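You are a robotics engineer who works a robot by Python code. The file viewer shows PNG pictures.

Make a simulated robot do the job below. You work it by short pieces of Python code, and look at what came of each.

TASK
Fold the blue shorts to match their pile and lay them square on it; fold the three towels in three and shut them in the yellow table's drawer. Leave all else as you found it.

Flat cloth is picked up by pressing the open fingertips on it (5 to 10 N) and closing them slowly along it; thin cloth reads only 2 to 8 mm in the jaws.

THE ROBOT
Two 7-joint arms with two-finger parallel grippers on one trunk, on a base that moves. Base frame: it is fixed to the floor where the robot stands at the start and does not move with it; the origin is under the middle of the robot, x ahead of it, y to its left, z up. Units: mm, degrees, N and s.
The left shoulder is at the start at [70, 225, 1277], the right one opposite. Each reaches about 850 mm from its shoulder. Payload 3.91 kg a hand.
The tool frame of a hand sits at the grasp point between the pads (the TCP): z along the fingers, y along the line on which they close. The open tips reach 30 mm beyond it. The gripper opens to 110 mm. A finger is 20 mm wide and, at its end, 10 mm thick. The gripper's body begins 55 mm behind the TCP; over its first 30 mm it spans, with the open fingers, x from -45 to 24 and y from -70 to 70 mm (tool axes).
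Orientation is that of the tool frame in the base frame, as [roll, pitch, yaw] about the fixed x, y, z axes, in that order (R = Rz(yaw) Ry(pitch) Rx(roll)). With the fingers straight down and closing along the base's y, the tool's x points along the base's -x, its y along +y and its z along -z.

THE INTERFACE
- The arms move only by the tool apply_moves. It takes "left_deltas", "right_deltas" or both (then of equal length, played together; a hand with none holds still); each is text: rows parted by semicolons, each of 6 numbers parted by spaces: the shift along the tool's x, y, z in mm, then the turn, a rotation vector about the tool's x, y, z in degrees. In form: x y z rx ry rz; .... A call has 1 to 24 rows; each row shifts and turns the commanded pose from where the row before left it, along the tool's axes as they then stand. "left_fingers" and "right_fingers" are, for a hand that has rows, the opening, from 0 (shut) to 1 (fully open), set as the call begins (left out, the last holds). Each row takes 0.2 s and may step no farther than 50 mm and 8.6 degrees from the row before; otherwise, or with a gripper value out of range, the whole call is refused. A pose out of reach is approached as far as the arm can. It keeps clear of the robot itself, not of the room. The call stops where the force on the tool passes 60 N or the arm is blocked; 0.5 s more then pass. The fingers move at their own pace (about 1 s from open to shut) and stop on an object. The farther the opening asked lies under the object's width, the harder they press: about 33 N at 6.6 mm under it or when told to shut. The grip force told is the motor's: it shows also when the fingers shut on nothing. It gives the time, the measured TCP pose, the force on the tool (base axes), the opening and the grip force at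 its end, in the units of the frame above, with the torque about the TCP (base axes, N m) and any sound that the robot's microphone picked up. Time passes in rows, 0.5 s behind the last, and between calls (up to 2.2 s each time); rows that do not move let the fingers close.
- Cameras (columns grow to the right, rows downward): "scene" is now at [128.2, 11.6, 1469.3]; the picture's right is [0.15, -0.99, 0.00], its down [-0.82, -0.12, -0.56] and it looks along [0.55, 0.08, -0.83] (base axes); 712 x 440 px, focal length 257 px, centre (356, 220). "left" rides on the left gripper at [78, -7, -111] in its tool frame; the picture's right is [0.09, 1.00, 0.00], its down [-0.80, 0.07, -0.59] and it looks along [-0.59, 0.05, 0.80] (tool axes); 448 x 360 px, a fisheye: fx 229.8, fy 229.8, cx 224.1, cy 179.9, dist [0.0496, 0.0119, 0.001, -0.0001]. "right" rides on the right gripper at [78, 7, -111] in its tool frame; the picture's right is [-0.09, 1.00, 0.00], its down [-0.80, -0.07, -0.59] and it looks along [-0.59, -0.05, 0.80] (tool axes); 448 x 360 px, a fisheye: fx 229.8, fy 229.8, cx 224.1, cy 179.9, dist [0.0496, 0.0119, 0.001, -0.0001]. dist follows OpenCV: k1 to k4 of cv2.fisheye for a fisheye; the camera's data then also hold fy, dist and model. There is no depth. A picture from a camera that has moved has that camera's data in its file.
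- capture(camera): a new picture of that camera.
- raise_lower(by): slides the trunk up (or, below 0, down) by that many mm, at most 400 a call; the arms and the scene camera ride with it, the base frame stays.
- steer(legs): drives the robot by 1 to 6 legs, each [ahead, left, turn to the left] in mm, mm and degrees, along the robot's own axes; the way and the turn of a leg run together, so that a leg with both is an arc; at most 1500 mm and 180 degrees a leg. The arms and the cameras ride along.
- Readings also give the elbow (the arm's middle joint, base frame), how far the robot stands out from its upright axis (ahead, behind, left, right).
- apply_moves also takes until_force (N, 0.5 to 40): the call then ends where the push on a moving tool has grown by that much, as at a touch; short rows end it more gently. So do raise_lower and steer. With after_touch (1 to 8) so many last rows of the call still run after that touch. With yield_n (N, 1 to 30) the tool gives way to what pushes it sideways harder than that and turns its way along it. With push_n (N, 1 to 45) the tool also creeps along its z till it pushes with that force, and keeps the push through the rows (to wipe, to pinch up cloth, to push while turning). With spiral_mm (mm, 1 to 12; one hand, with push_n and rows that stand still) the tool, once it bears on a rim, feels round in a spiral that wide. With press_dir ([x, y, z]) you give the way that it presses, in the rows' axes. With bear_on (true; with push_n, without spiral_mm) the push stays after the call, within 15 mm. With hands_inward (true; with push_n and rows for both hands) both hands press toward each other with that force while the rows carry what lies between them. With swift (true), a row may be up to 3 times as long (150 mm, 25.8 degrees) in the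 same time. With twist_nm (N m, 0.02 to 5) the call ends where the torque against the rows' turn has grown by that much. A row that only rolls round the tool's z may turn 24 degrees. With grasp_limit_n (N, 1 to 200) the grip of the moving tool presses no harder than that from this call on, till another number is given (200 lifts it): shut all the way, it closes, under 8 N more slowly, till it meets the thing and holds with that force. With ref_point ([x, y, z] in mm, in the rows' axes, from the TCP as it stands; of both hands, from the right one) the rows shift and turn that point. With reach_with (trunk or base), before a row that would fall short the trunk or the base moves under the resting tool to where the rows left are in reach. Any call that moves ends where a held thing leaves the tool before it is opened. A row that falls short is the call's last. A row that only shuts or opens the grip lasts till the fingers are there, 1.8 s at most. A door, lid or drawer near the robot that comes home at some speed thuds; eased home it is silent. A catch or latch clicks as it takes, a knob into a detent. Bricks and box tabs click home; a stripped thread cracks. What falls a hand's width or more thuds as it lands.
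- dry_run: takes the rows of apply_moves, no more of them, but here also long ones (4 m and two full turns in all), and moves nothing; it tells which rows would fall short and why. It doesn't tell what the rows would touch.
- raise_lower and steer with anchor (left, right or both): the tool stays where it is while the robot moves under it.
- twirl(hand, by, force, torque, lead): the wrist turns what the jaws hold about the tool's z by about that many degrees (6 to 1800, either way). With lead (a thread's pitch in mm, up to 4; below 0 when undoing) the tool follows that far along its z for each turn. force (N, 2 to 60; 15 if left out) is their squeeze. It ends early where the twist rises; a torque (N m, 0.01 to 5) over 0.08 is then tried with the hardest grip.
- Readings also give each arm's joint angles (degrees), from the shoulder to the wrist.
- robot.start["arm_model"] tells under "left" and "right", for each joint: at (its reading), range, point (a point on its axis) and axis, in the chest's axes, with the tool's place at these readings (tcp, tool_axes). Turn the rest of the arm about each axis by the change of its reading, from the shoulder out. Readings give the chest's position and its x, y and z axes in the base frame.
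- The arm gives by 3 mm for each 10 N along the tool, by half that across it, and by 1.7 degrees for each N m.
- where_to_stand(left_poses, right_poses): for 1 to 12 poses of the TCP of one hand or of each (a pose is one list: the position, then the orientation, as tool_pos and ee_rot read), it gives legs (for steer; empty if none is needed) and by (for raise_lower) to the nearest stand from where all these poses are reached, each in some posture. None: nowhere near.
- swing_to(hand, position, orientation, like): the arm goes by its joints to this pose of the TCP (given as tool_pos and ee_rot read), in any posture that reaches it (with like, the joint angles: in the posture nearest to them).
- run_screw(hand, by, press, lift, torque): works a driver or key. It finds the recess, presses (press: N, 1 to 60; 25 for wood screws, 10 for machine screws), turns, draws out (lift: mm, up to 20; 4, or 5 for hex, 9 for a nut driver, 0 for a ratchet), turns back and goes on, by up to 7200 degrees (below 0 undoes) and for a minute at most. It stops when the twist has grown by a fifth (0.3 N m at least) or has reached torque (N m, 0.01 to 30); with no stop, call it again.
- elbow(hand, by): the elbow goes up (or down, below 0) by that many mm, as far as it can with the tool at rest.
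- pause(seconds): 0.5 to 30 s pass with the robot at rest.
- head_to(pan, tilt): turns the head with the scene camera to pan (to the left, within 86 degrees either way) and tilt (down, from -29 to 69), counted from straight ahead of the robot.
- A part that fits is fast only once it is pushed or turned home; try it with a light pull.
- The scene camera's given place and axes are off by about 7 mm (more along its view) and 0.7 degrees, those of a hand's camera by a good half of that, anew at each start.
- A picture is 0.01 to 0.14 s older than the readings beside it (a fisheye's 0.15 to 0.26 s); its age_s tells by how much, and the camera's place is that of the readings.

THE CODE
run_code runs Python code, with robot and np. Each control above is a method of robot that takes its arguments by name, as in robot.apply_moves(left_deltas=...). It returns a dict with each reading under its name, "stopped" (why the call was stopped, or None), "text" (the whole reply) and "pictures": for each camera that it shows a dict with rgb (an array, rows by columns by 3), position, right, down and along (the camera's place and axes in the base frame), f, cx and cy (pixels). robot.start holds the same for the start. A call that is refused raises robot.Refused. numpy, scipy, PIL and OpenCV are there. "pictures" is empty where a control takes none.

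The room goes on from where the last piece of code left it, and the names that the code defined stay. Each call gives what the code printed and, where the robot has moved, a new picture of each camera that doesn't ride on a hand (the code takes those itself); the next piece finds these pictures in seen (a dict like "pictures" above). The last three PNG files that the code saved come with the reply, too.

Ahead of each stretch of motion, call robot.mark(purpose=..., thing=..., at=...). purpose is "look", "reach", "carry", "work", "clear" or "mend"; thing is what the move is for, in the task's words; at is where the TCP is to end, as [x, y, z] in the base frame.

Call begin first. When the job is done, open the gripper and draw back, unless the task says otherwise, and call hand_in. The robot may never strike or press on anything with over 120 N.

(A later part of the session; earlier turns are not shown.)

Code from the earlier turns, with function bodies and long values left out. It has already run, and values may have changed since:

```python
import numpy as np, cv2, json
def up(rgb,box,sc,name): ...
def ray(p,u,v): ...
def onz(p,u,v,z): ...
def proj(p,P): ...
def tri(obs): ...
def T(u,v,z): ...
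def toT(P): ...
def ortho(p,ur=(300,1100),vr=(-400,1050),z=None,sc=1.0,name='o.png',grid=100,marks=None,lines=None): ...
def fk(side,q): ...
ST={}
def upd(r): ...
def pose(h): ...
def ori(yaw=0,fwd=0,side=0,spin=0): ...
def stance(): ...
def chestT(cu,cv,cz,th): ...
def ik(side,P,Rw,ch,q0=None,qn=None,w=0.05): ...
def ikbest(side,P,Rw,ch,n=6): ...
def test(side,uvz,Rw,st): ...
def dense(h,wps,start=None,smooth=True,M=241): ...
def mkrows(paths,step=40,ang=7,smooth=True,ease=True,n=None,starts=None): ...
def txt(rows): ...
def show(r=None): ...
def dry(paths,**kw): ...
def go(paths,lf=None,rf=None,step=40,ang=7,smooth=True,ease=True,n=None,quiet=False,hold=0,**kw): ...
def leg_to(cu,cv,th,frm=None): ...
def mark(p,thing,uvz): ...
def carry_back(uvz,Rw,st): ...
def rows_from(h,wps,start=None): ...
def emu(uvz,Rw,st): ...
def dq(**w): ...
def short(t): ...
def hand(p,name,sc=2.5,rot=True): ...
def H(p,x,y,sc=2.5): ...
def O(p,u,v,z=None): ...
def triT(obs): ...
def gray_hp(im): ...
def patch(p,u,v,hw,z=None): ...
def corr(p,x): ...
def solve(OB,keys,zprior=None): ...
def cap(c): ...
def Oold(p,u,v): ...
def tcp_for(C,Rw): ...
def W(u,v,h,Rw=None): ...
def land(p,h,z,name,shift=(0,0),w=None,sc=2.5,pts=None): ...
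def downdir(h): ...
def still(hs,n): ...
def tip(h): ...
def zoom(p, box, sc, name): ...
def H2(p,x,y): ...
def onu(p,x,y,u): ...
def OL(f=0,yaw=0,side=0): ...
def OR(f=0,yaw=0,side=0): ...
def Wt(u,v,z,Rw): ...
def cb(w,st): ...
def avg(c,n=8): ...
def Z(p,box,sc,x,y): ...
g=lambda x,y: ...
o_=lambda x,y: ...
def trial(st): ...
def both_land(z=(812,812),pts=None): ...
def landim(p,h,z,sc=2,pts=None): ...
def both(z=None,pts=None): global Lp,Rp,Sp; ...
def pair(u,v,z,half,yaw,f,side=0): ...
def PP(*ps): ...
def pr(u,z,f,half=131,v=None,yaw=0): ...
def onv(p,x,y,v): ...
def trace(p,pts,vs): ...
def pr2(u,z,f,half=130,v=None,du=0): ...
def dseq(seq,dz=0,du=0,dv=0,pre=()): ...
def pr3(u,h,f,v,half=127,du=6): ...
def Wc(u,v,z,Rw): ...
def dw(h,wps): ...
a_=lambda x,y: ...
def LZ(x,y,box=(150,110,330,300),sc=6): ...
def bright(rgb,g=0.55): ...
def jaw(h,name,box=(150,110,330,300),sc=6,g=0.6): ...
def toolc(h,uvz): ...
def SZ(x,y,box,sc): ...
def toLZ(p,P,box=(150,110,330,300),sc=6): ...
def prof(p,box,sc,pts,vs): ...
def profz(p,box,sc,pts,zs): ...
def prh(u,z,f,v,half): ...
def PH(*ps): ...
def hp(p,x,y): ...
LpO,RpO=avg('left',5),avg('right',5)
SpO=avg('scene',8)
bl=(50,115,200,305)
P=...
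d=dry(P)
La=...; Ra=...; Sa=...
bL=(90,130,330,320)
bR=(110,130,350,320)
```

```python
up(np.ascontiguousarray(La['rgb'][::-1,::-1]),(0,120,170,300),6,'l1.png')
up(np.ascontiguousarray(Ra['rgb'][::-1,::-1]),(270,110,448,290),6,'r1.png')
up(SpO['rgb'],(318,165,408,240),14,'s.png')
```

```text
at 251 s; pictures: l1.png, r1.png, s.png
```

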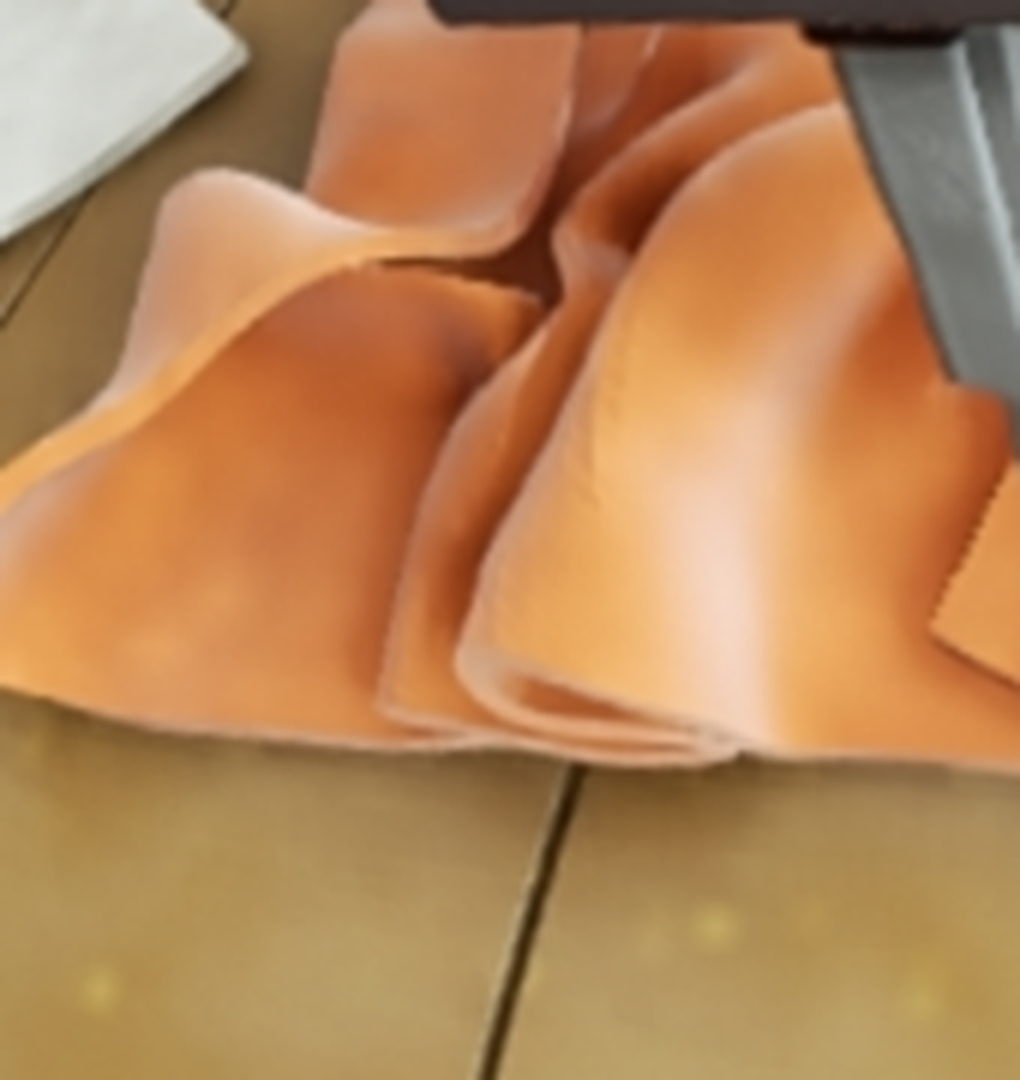

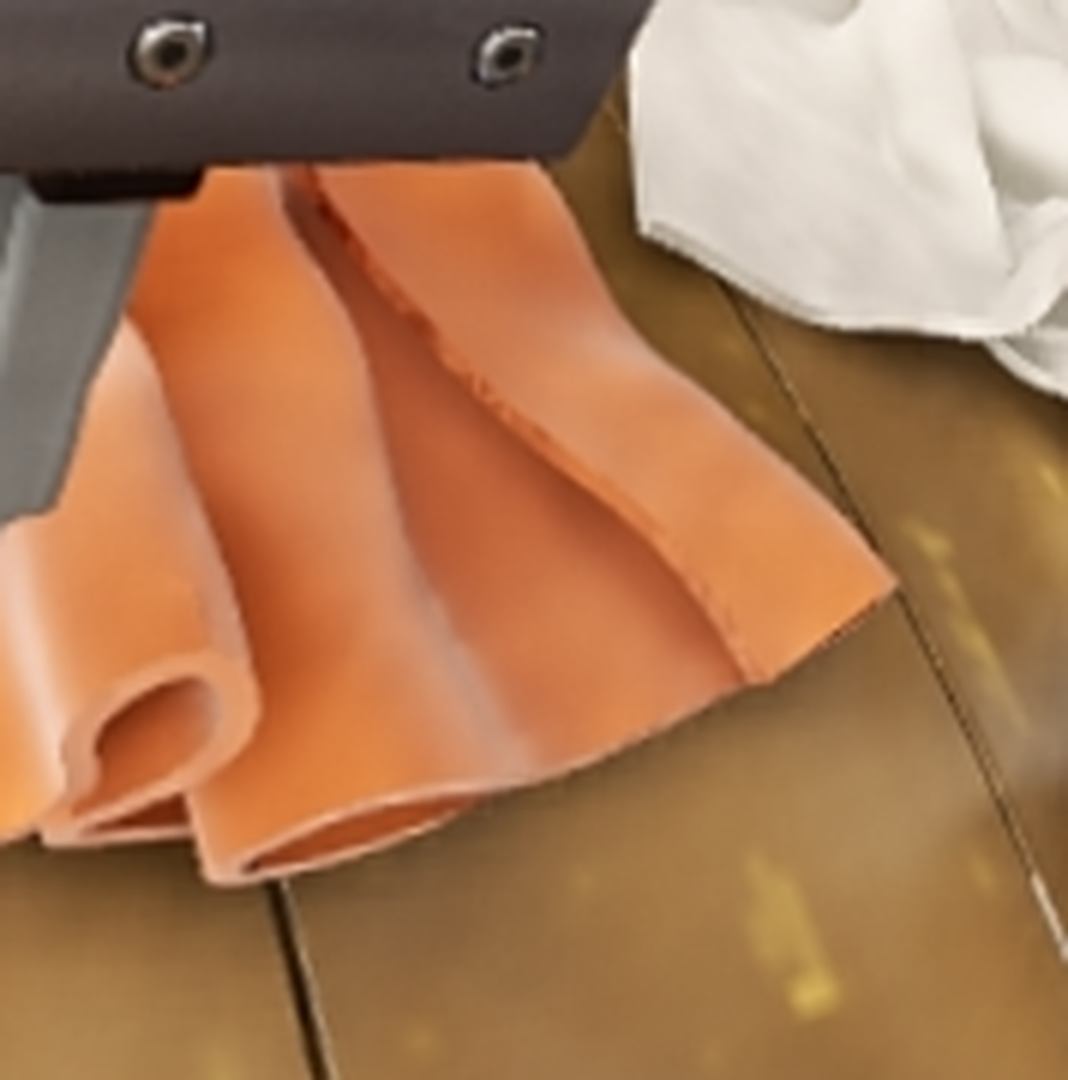

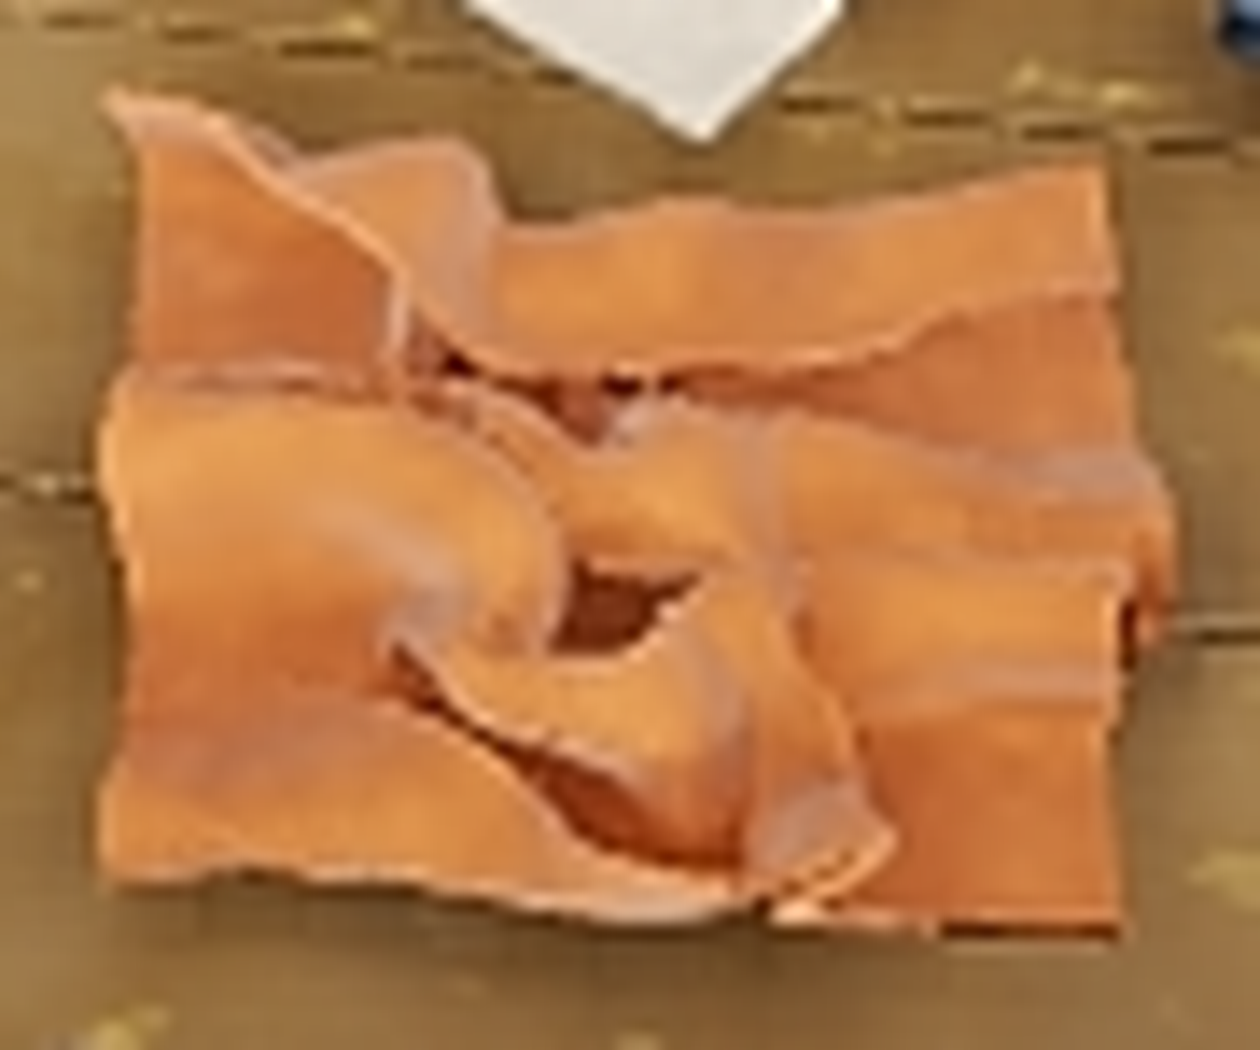

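```python
bR2=(270,110,448,290); bRO=(240,125,370,235); bS=(318,165,408,240)
print('corner',triT([(Ra,*LZ(760,682,bR2,6)),(RpO,*LZ(785,745,bRO,8)),(SpO,*SZ(1118,292,bS,14))]))
print('fold',triT([(Ra,*LZ(897,582,bR2,6)),(RpO,*LZ(862,720,bRO,8)),(SpO,*SZ(1100,165,bS,14))]))
print('FLcorner',triT([(LpO,*LZ(88,1090,bl,6)),(SpO,*SZ(102,95,bS,14))]))
for (x,y) in [(1050,297),(950,312),(880,345),(700,368)]:
    print((x,y))
    for z in (812,820,828,836,844):
        q=np.array(onz(SpO,*SZ(x,y,bS,14),z))
        print('  ',np.round(toT(q)),toLZ(Ra,q,bR2,6),toLZ(RpO,q,bRO,8))
bL2=(0,120,170,300)
for (x,y) in [(160,95),(220,115),(290,180),(390,260)]:
    print((x,y))
    for z in (828,836,844,852,860):
        q=np.array(onz(SpO,*SZ(x,y,bS,14),z))
        print('  ',np.round(toT(q)),toLZ(La,q,bL2,6),toLZ(LpO,q,bl,6))
```

```text
corner (array([603.5,  27.9, 809.1]), [2.1, 0.8, 1.8])
fold (array([633.3,  36.4, 822.3]), [2.5, 0.8, 1.9])
FLcorner (array([603.1, 280.5, 835.3]), [3.4, 3.4])
(1050, 297)
   [595.  46. 812.] [688. 579.] [755. 659.]
   [588.  47. 820.] [683. 555.] [776. 631.]
   [581.  47. 828.] [678. 530.] [798. 602.]
   [574.  48. 836.] [673. 502.] [820. 572.]
   [567.  48. 844.] [667. 473.] [843. 540.]
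(950, 312)
   [587.  70. 812.] [599. 470.] [707. 554.]
   [580.  70. 820.] [592. 445.] [726. 526.]
   [573.  71. 828.] [584. 418.] [747. 496.]
   [565.  71. 836.] [575. 388.] [768. 465.]
   [558.  71. 844.] [566. 357.] [790. 433.]
(880, 345)
   [574.  86. 812.] [509. 403.] [661. 473.]
   [567.  86. 820.] [500. 376.] [680. 444.]
   [560.  86. 828.] [489. 348.] [700. 414.]
   [553.  86. 836.] [478. 317.] [721. 382.]
   [546.  86. 844.] [465. 284.] [742. 349.]
(700, 368)
   [560. 129. 812.] [365. 234.] [575. 299.]
   [553. 128. 820.] [352. 206.] [593. 269.]
   [546. 128. 828.] [338. 177.] [611. 239.]
   [539. 127. 836.] [323. 146.] [630. 207.]
   [533. 127. 844.] [307. 112.] [649. 174.]
(160, 95)
   [613. 272. 828.] [-83. 644.] [ 111. 1075.]
   [606. 270. 836.] [-76. 621.] [  88. 1058.]
   [598. 267. 844.] [-68. 596.] [  64. 1039.]
   [591. 265. 852.] [-60. 569.] [  39. 1020.]
   [583. 263. 860.] [-50. 540.] [ 13. 999.]
(220, 115)
   [609. 256. 828.] [-18. 560.] [ 132. 1015.]
   [602. 254. 836.] [ -9. 535.] [109. 997.]
   [594. 252. 844.] [  2. 509.] [ 85. 977.]
   [587. 250. 852.] [ 13. 480.] [ 61. 957.]
   [579. 248. 860.] [ 26. 448.] [ 35. 936.]
(290, 180)
   [590. 235. 828.] [126. 471.] [170. 932.]
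   [583. 233. 836.] [140. 444.] [147. 913.]
   [576. 231. 844.] [155. 415.] [124. 892.]
   [568. 229. 852.] [171. 384.] [ 99. 870.]
   [561. 228. 860.] [190. 350.] [ 74. 847.]
(390, 260)
   [568. 206. 828.] [309. 349.] [225. 815.]
   [561. 205. 836.] [329. 320.] [203. 793.]
   [554. 203. 844.] [350. 289.] [180. 770.]
   [547. 202. 852.] [372. 256.] [156. 746.]
   [540. 200. 860.] [397. 221.] [131. 720.]
at 251 s; pictures: none, as the robot has not moved
```

```python
for (x,y) in [(400,702),(470,735),(520,775),(570,840),(650,878),(730,885)]:
    print((x,y))
    for z in (820,828,836,844,852):
        q=np.array(onz(SpO,*SZ(x,y,bS,14),z))
        print('  ',np.round(toT(q)),toLZ(La,q,bL,5),toLZ(LpO,q,bl,6))
up(np.ascontiguousarray(La['rgb'][::-1,::-1]),(150,120,250,220),11,'l1.png')
up(Sa['rgb'],(320,185,400,240),14,'s.png')
```

```text
(400, 702)
   [446. 183. 820.] [429. 281.] [475. 623.]
   [440. 182. 828.] [459. 258.] [450. 592.]
   [435. 181. 836.] [491. 234.] [423. 558.]
   [430. 180. 844.] [525. 208.] [394. 522.]
   [424. 179. 852.] [561. 181.] [365. 484.]
(470, 735)
   [439. 166. 820.] [478. 218.] [516. 531.]
   [434. 165. 828.] [508. 195.] [492. 498.]
   [429. 164. 836.] [539. 171.] [466. 464.]
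   [423. 163. 844.] [572. 146.] [440. 427.]
   [418. 163. 852.] [607. 119.] [412. 388.]
(520, 775)
   [431. 154. 820.] [531. 178.] [557. 457.]
   [425. 153. 828.] [561. 155.] [534. 423.]
   [420. 152. 836.] [592. 132.] [509. 387.]
   [415. 151. 844.] [625. 107.] [483. 348.]
   [409. 151. 852.] [659.  81.] [456. 308.]
(570, 840)
   [415. 140. 820.] [611. 143.] [617. 365.]
   [410. 140. 828.] [640. 121.] [594. 329.]
   [405. 139. 836.] [671.  98.] [571. 291.]
   [400. 138. 844.] [703.  74.] [546. 252.]
   [395. 138. 852.] [737.  50.] [520. 210.]
(650, 878)
   [408. 122. 820.] [651.  88.] [664. 269.]
   [403. 121. 828.] [679.  66.] [642. 233.]
   [398. 121. 836.] [709.  44.] [620. 195.]
   [393. 121. 844.] [740.  22.] [597. 155.]
   [388. 120. 852.] [772.  -2.] [573. 113.]
(730, 885)
   [409. 104. 820.] [655.  35.] [684. 202.]
   [404. 104. 828.] [682.  14.] [664. 166.]
   [399. 104. 836.] [710.  -7.] [644. 129.]
   [394. 104. 844.] [740. -29.] [622.  90.]
   [389. 104. 852.] [770. -52.] [600.  50.]
at 251 s; pictures: l1.png, s.png
```

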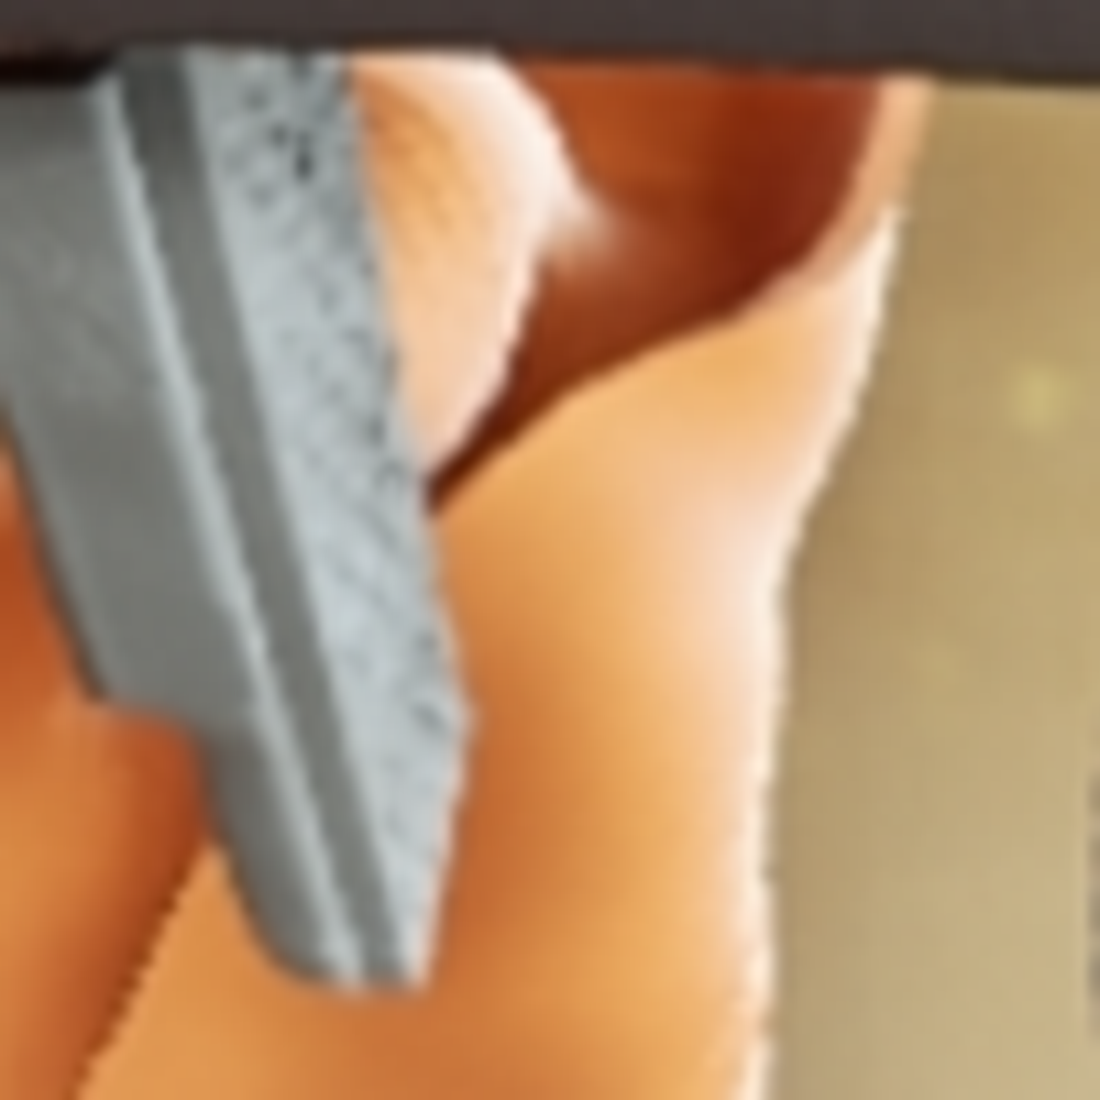

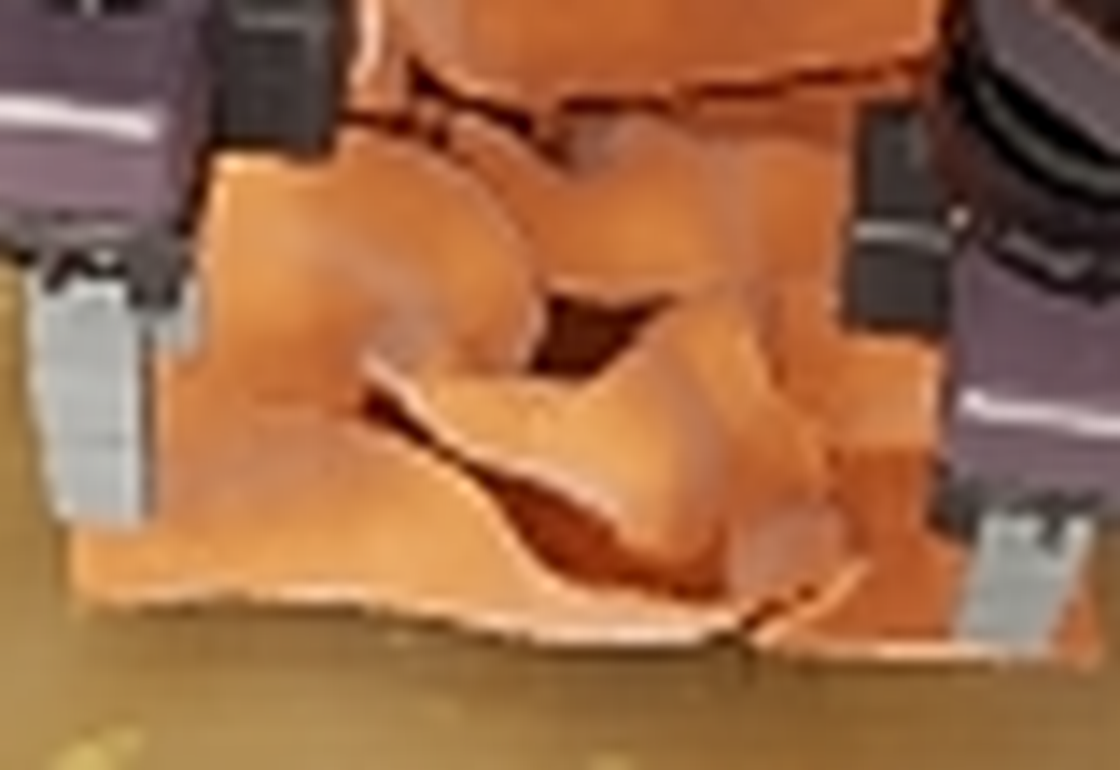

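```python
def Ec(u,z,f,op,v,h='left'):
    a=np.radians(f)
    # far finger's inner tip edge -> pose
    return Wt(u-op/2*np.cos(a),v,z-op/2*np.sin(a),OL(f) if h=='left' else OR(f))
P={'left':[Ec(450,850,-16,60,205),Ec(460,826,-20,60,198),Ec(459,809,-20,60,198)],
   'right':[Wt(424,34,828,OR(3)),Wt(425,33,814,OR(3)),Wt(425,33,805,OR(3))]}
turn=[Ec(444,809.5,-20,60,198),Ec(434,821,-20,60,200),Ec(420,833,-20,60,203),Ec(406,836,-18,60,206)]
d=dry({'left':P['left']+turn})
d2=dry(P)
if 'every row' in d['text'] and 'every row' in d2['text']:
    r=go(P,lf=60/110,n=5)
    La=jaw('left','l1.png',box=(90,130,330,320),sc=5,g=1.0)
    Ra=jaw('right','r1.png',box=(110,130,350,320),sc=4,g=1.0)
```

```text
dry 5 left hand would fall short: row 2 (row 2: joint 3 at its end (1 is at the shoulder); short by 7.0 mm and 1.0 degrees; another posture of the arm reaches the last pose; with reach_with the robot looks for a place from which the rows are in reach)
dry 3 left hand would fall short: row 2, 3 (row 2: joint 3 at its end (1 is at the shoulder); short by 10.0 mm and 2.0 degrees; another posture of the arm reaches the last pose; with reach_with the robot looks for a place from which the rows are in reach)
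at 251 s; pictures: scene
```

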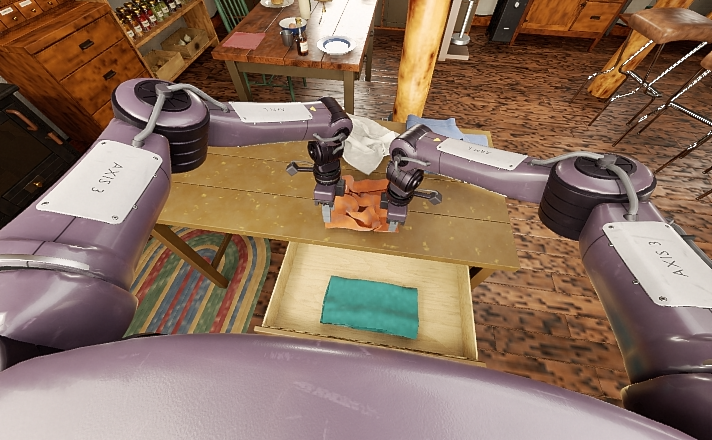

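```python
print([j['range'] for j in robot.start['arm_model']['left']['joints']] if 'joints' in robot.start['arm_model']['left'] else robot.start['arm_model']['left'])
print(OL(0,0,10).apply([0,0,1]), T(0,1,0)-T(0,0,0))
def Ec(u,z,f,op,v,side=0,yaw=0):
    Rw=OL(f,yaw,side)
    yv=Rw.apply([0,1,0]); 
    P0=T(u,v,z)-yv*op/2
    q=toT(P0)
    return Wt(q[0],q[1],q[2],Rw)
for f,side in [(-15,0),(-17,0),(-20,8),(-20,-8),(-20,15),(-20,-15)]:
    Pl=[Ec(450,850,f*0.8,60,205,side),Ec(460,826,f,60,198,side),Ec(459,809,f,60,198,side),Ec(444,809.5,f,60,198,side),Ec(434,821,f,60,200,side),Ec(420,833,f,60,203,side),Ec(406,836,f,60,206,side)]
    print(f,side); d=dry({'left':Pl},step=20)
```

```text
{'at': [-30.64, -1.73, 3.33, 119.06, -6.81, -88.31, 3.09], 'range': [[-66.0, 170.0], [-23.0, 147.0], [-147.0, 147.0], [2.0, 144.0], [-84.0, 84.0], [-115.0, 115.0], [-172.0, 172.0]], 'point': [[66.9, 154.6, 0.4], [66.9, 224.6, 0.4], [21.3, 221.9, -77.1], [-68.1, 216.8, -268.1], [215.7, 235.4, -295.5], [290.6, 231.4, -297.4], [290.8, 231.5, -352.4]], 'axis': [[0.0, -1.0, -0.0003], [0.8616, 0.0002, -0.5075], [0.5073, 0.03, 0.8612], [0.0653, -0.9979, -0.0037], [0.026, -0.002, 0.9997], [-0.0534, -0.9986, -0.0007], [-0.0034, -0.0005, 1.0]], 'slides': [False, False, False, False, False, False, False], 'tcp': [291.2, 231.5, -487.4], 'tool_axes': [[-1.0, -0.0005, -0.0034], [-0.0005, 1.0, 0.0005], [0.0034, 0.0005, -1.0]]}
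[-0.02317635  0.17209459 -0.98480775] [-0.13346729  0.99105322  0.        ]
-15 0
dry 8 every row is in reach
-17 0
dry 8 left hand would fall short: row 4 (row 4: joint 3 at its end (1 is at the shoulder); short by 16.0 mm and 0.0 degrees; another posture of the arm reaches the last pose; with reach_with the robot looks for a place from which the rows are in reach)
-20 8
dry 8 left hand would fall short: row 3, 4 (row 3: joint 3 at its end (1 is at the shoulder); short by 18.0 mm and 3.0 degrees; another posture of the arm reaches the last pose; with reach_with the robot looks for a place from which the rows are in reach)
-20 -8
dry 8 left hand would fall short: row 4 (row 4: joint 3 at its end (1 is at the shoulder); short by 17.0 mm and 1.0 degrees; another posture of the arm reaches the last pose; with reach_with the robot looks for a place from which the rows are in reach)
-20 15
dry 9 left hand would fall short: row 3, 4, 5 (row 3: joint 3 at its end (1 is at the shoulder); short by 7.0 mm and 3.0 degrees; the last pose is in reach with the trunk moved by 50.0 mm; with reach_with the robot looks for a place from which the rows are in reach)
-20 -15
dry 9 every row is in reach
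at 251 s; pictures: scene
```

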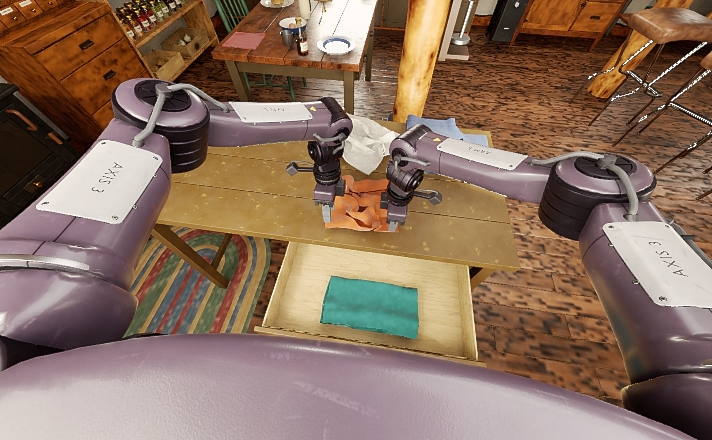

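```python
f=-14; sd=-3
P={'left':[Ec(450,850,-12,60,206,-1),Ec(460,826,f,60,198,sd),Ec(459,808,f,60,197,sd)],
   'right':[Wt(424,34,828,OR(3)),Wt(425,33,814,OR(3)),Wt(425,33,805,OR(3))]}
d2=dry(P,n=5)
if 'every row' in d2['text']:
    r=go(P,lf=60/110,n=5)
    La=jaw('left','l1.png',box=(90,130,330,320),sc=5,g=1.0)
    Ra=jaw('right','r1.png',box=(110,130,350,320),sc=4,g=1.0)
```

```text
dry 5 every row is in reach
left [440.8 197.6 843.8] z [-0.24 -0.05 -0.97] y [ 0.97 -0.01 -0.24] F [1.6 0.8 0.5] w 60.0 g 0.2 q [78, -4, -130, 24, -70, 39, 34] el [ 226.  266. 1214.]
right [424.1  33.5 834.5] z [ 0.05 -0.   -1.  ] y [-1.    0.   -0.05] F [-0.1  0.7  2.4] w 39.8 g 0.0 q [76, 6, -107, 55, -65, -4, 51] el [ 228. -161. 1214.]
chest [-125.9   79.5 1290.3] th -0.0 t 252.4
left joints allow a turn about the tool's z of: [230.0, -140.0] | right joints allow a turn about the tool's z of: [250.0, -250.0]
at 252 s; pictures: scene, l1.png, r1.png
```

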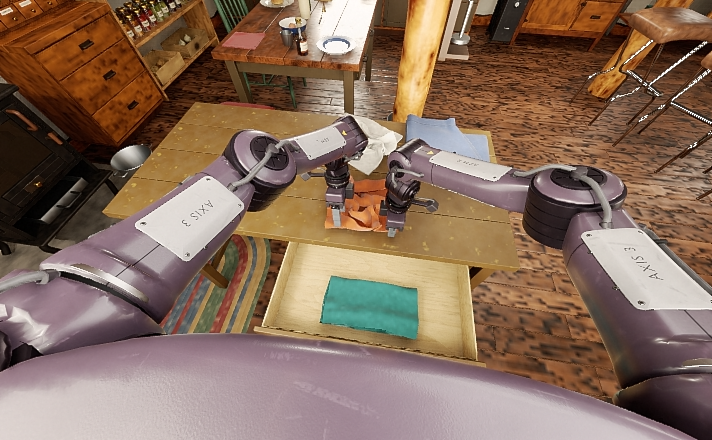

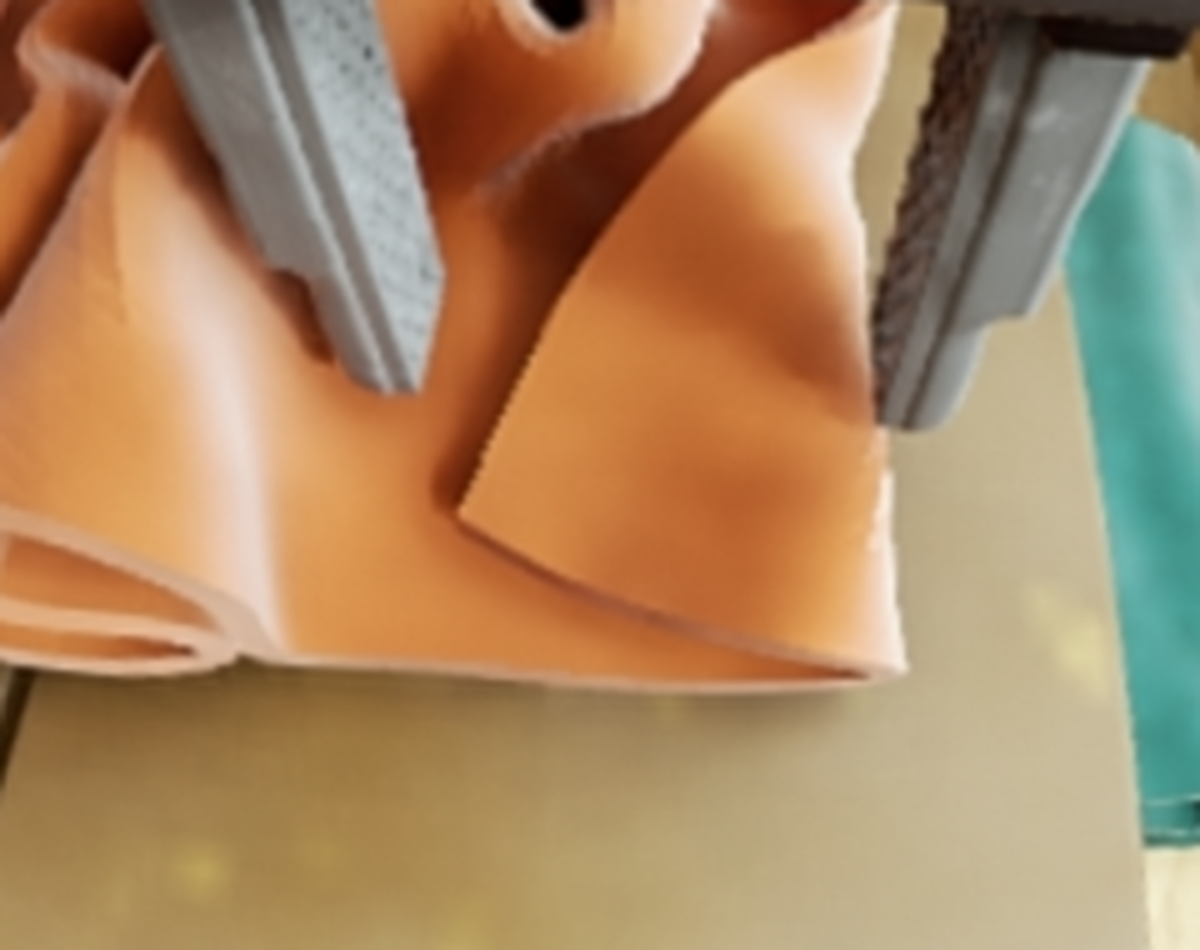

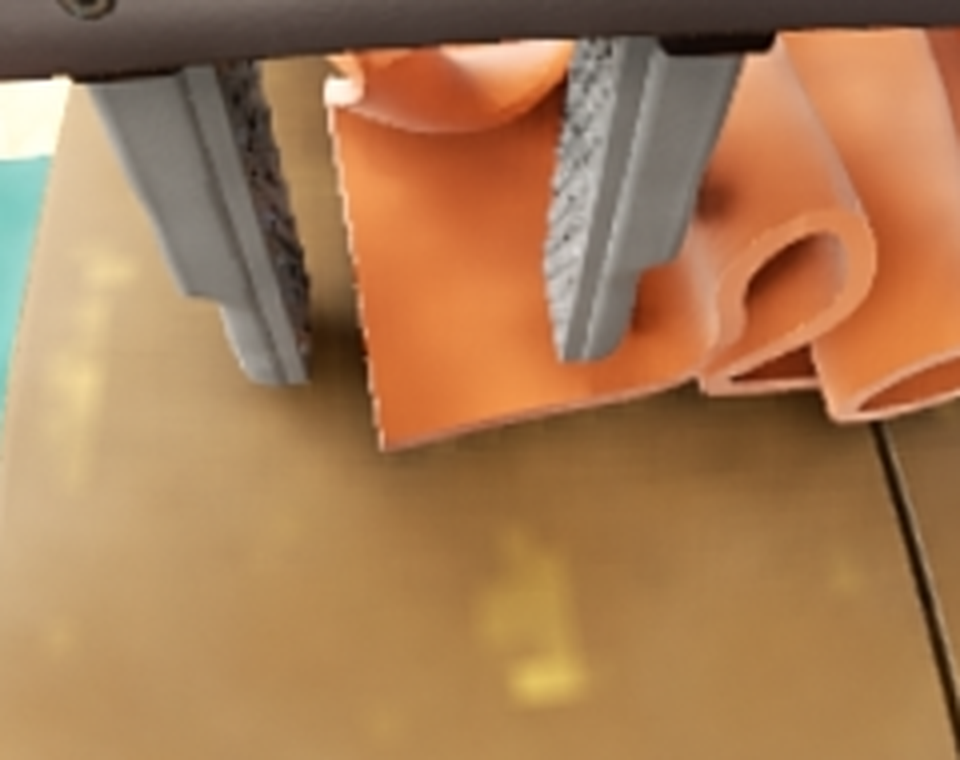

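```python
Pl=[Ec(451,808,f,60,196,sd),Ec(440,809,f,60,196,sd),Ec(431,818,f,60,197,sd),Ec(419,828,f,60,199,sd),Ec(408,831,-12,60,201,sd)]
d=dry({'left':Pl},n=7)
if 'every row' in d['text']:
    r=go({'left':Pl},n=7)
    La=jaw('left','l1.png',box=(90,130,330,320),sc=5,g=1.0)
```

```text
dry 7 every row is in reach
left [382.5 203.5 867.6] z [-0.21 -0.05 -0.98] y [ 0.98 -0.01 -0.21] F [0.5 0.4 0.1] w 60.0 g 0.0 q [84, 18, -113, 65, -70, 16, 48] el [ 226.  379. 1250.]
right [424.1  33.8 834.6] z [ 0.05 -0.   -1.  ] y [-1.    0.   -0.05] F [-0.   0.4  1.7] w 39.8 g 0.0 q [76, 6, -107, 55, -65, -4, 51] el [ 228. -161. 1213.]
chest [-126.1   80.1 1289.2] th -0.0 t 254.3
left joints allow a turn about the tool's z of: [240.0, -130.0]
at 254 s; pictures: scene, l1.png
```

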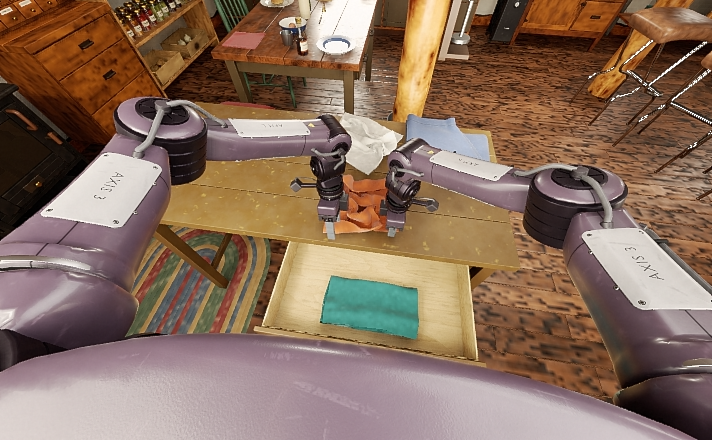

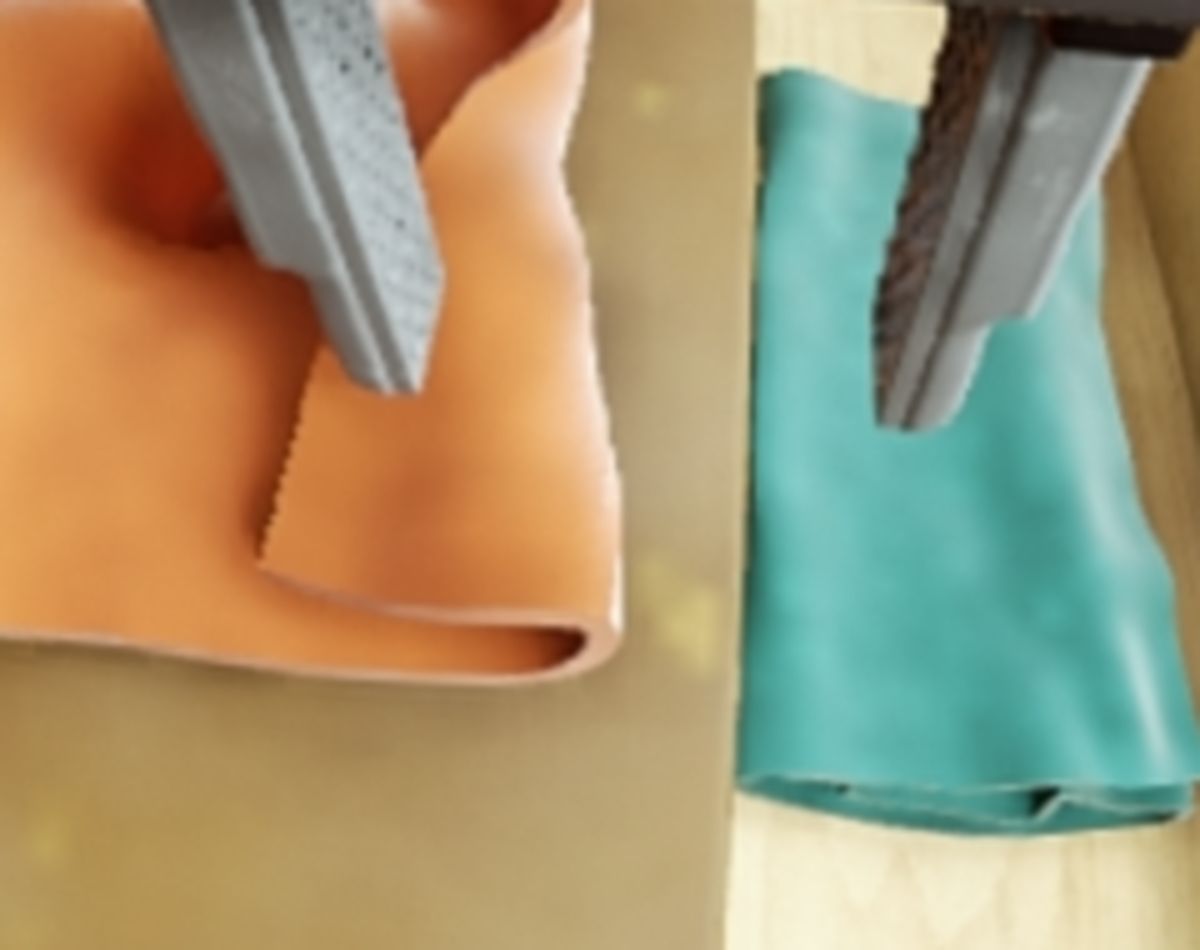

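```python
Sb=avg('scene',8)
up(Sb['rgb'],(318,185,398,245),14,'s.png')
up(np.ascontiguousarray(La['rgb'][::-1,::-1]),(0,110,250,300),5,'l1.png')
prof(La,bL,5,dict(corner=(260,565),nose=(620,620),top=(560,615),bot=(500,680),base=(200,655)),(220,226,232,238))
profz(La,bL,5,dict(e1=(320,345),e2=(430,145),e3=(490,70),e4=(550,20),n1=(600,380),n2=(565,160)),(812,820,828,836))
```

```text
corner     [(434, 782), (431, 798), (428, 814), (425, 830)]
nose       [(370, 786), (373, 802), (375, 818), (377, 834)]
top        [(381, 784), (382, 800), (384, 816), (385, 832)]
bot        [(387, 741), (388, 760), (389, 780), (390, 799)]
base       [(454, 716), (449, 738), (444, 760), (440, 781)]
e1         [(428, 192), (427, 197), (425, 202), (424, 206)]
e2         [(419, 144), (418, 151), (417, 158), (416, 165)]
e3         [(412, 120), (411, 128), (410, 137), (410, 145)]
e4         [(402, 101), (402, 110), (402, 120), (401, 129)]
n1         [(381, 188), (382, 193), (383, 198), (384, 203)]
n2         [(393, 141), (394, 148), (394, 155), (394, 163)]
at 254 s; pictures: s.png, l1.png
```

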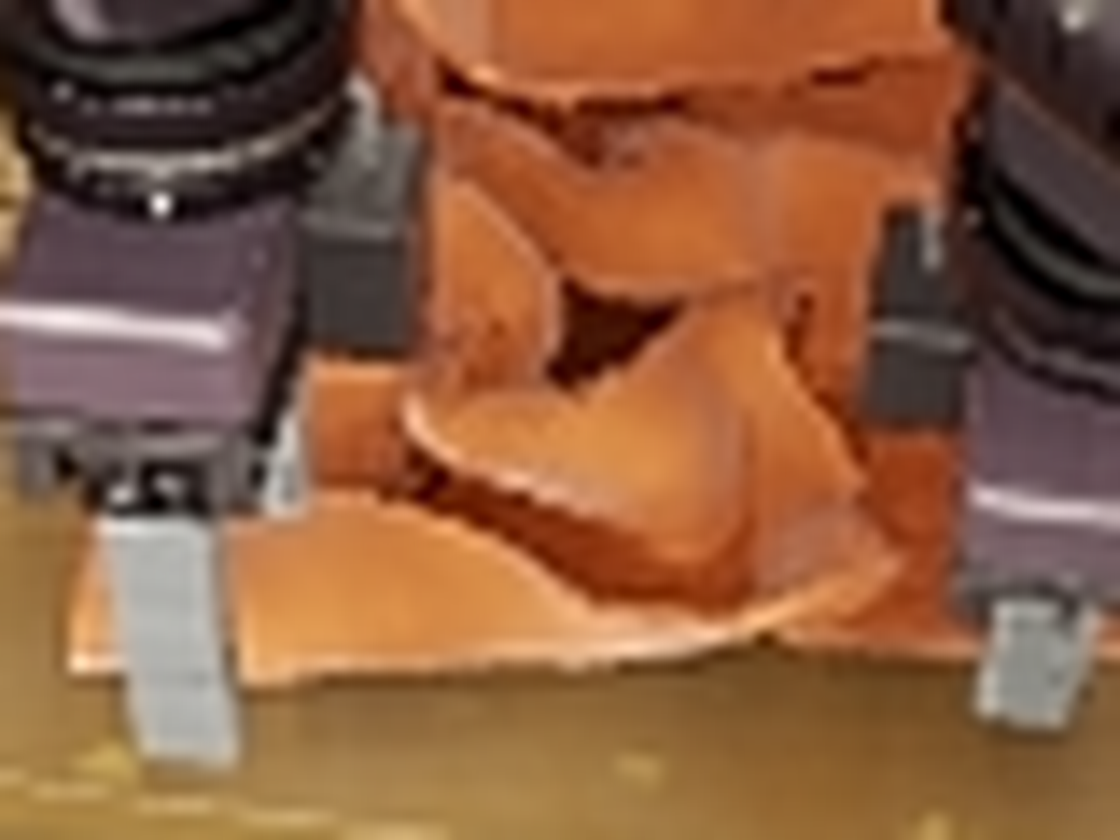

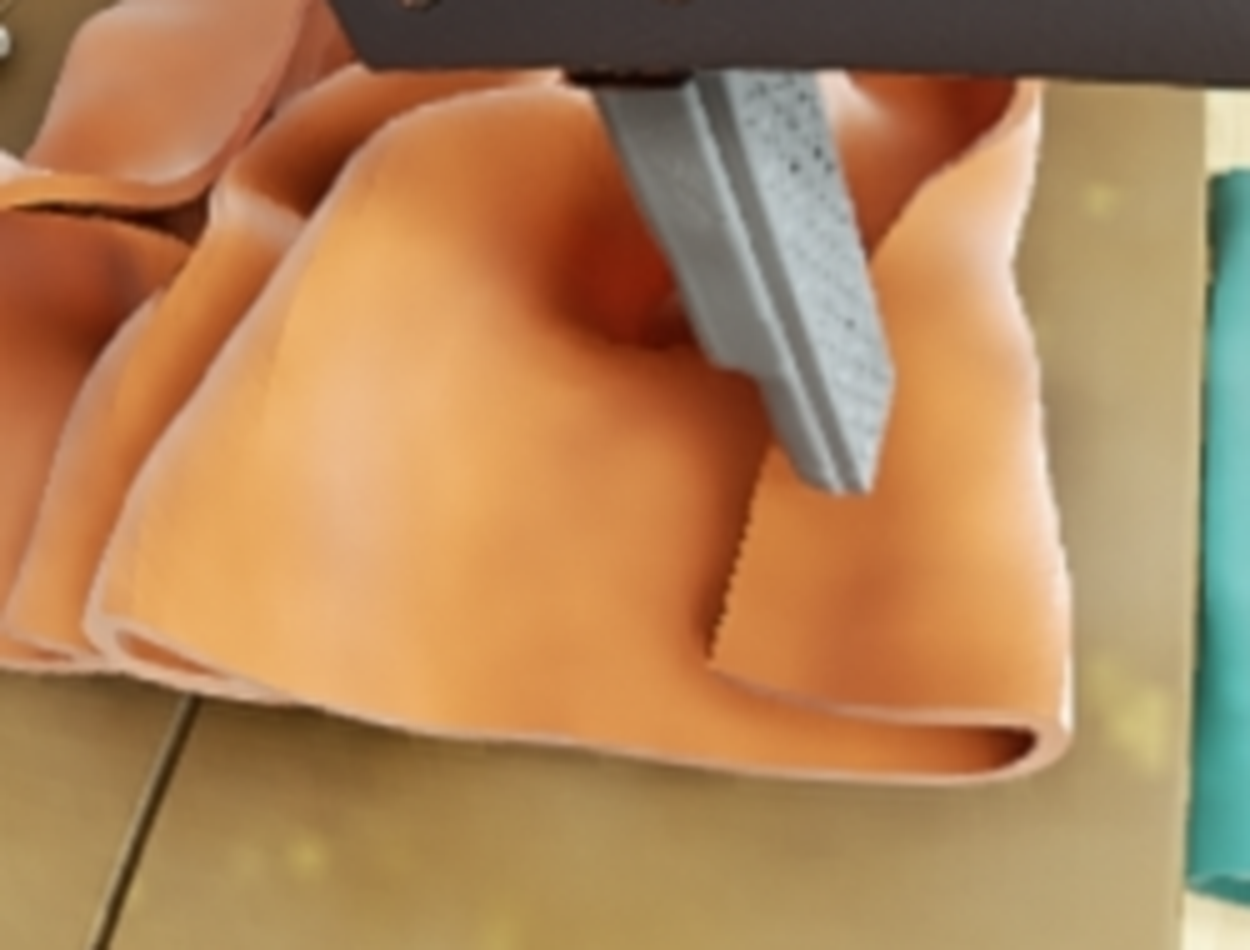

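```python
r=robot.apply_moves(**still(['right'],4),push_n=6); upd(r)
print(tip('right'),ST['right_contact_force'])
r=robot.apply_moves(**still(['right'],3),right_fingers=0,push_n=6,grasp_limit_n=20); upd(r); show(r)
Ra=jaw('right','r1.png',box=(110,130,350,320),sc=4,g=1.0)
```

```text
[425.82667194  33.67830101 802.64408239] [-0.6, -0.2, 4.1]
left [381.6 203.7 867.5] z [-0.21 -0.05 -0.98] y [ 0.98 -0.02 -0.21] F [0.4 0.4 0.2] w 60.0 g 0.0 q [84, 18, -113, 65, -70, 16, 48] el [ 226.  379. 1250.]
right [424.4  35.  833.1] z [ 0.06 -0.   -1.  ] y [-1.    0.   -0.06] F [1.6 0.7 6.5] w 3.5 g 20.8 q [76, 6, -107, 55, -65, -4, 51] el [ 228. -160. 1212.]
chest [-126.7   80.3 1289.2] th -0.0 t 258.2
right joints allow a turn about the tool's z of: [250.0, -250.0]
at 258 s; pictures: scene, r1.png
```

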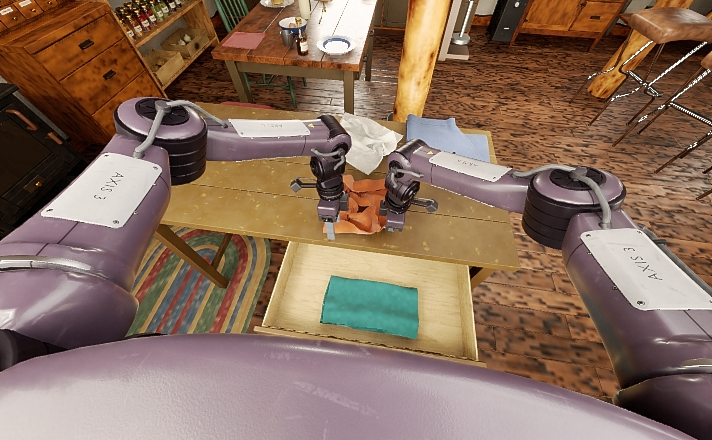

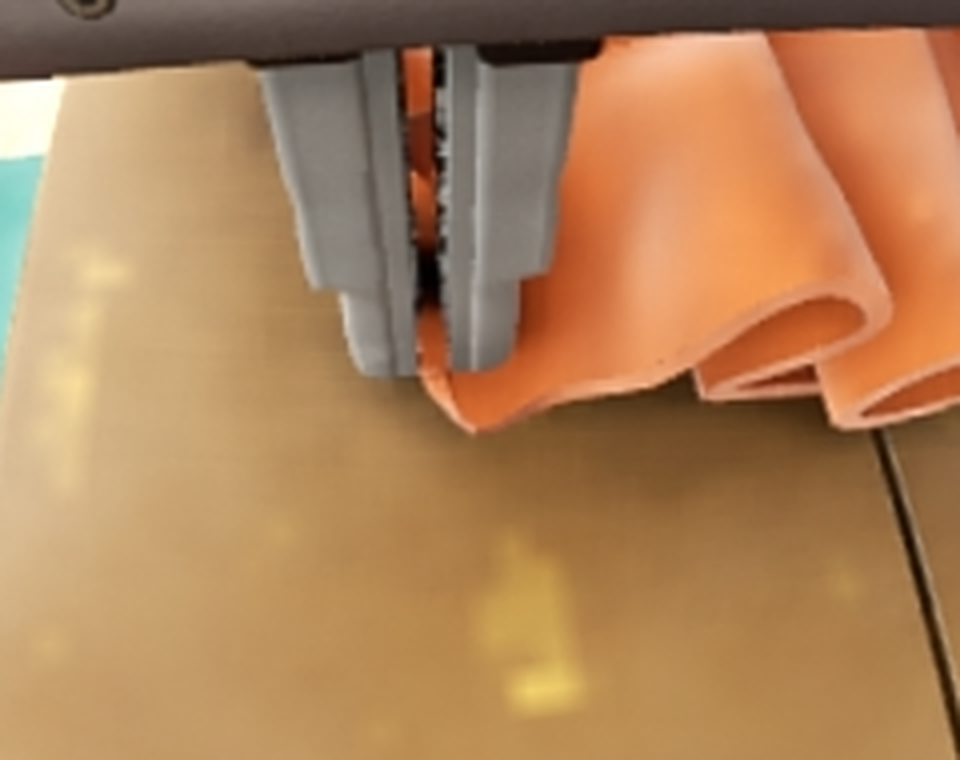

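```python
mark('work','orange towel',(385,32,985))
P={'left':[Wt(388,212,846,OL(-7)),Wt(398,220,846,OL(-2)),Wt(404,224,842,OL(0))],
   'right':[Wt(420,33,850,OR(5)),Wt(400,32,925,OR(9)),Wt(385,32,985,OR(12))]}
d=dry(P,step=30)
if 'every row' in d['text']:
    r=go(P,lf=80/110,step=30)
    La=jaw('left','l1.png',box=(60,120,360,320),sc=4,g=1.0)
    Sb=avg('scene',8)
    up(Sb['rgb'],(300,160,420,250),10,'s.png')
```

```text
dry 8 every row is in reach
left [403.2 224.1 871.4] z [-0.    0.01 -1.  ] y [ 1.    0.01 -0.  ] F [-0.   0.5  1.4] w 80.0 g 0.0 q [86, 24, -113, 74, -65, 2, 53] el [ 218.  407. 1260.]
right [ 378.7   30.1 1012.3] z [ 0.2   0.01 -0.98] y [-0.98 -0.   -0.2 ] F [ 0.3  0.1 -0.1] w 3.2 g 19.8 q [101, 20, -106, 95, -73, -2, 74] el [ 221. -233. 1337.]
chest [-126.3   80.1 1289.8] th -0.0 t 261.0
left joints allow a turn about the tool's z of: [240.0, -130.0] | right joints allow a turn about the tool's z of: [100.0, -270.0]
at 261 s; pictures: scene, l1.png, s.png
```

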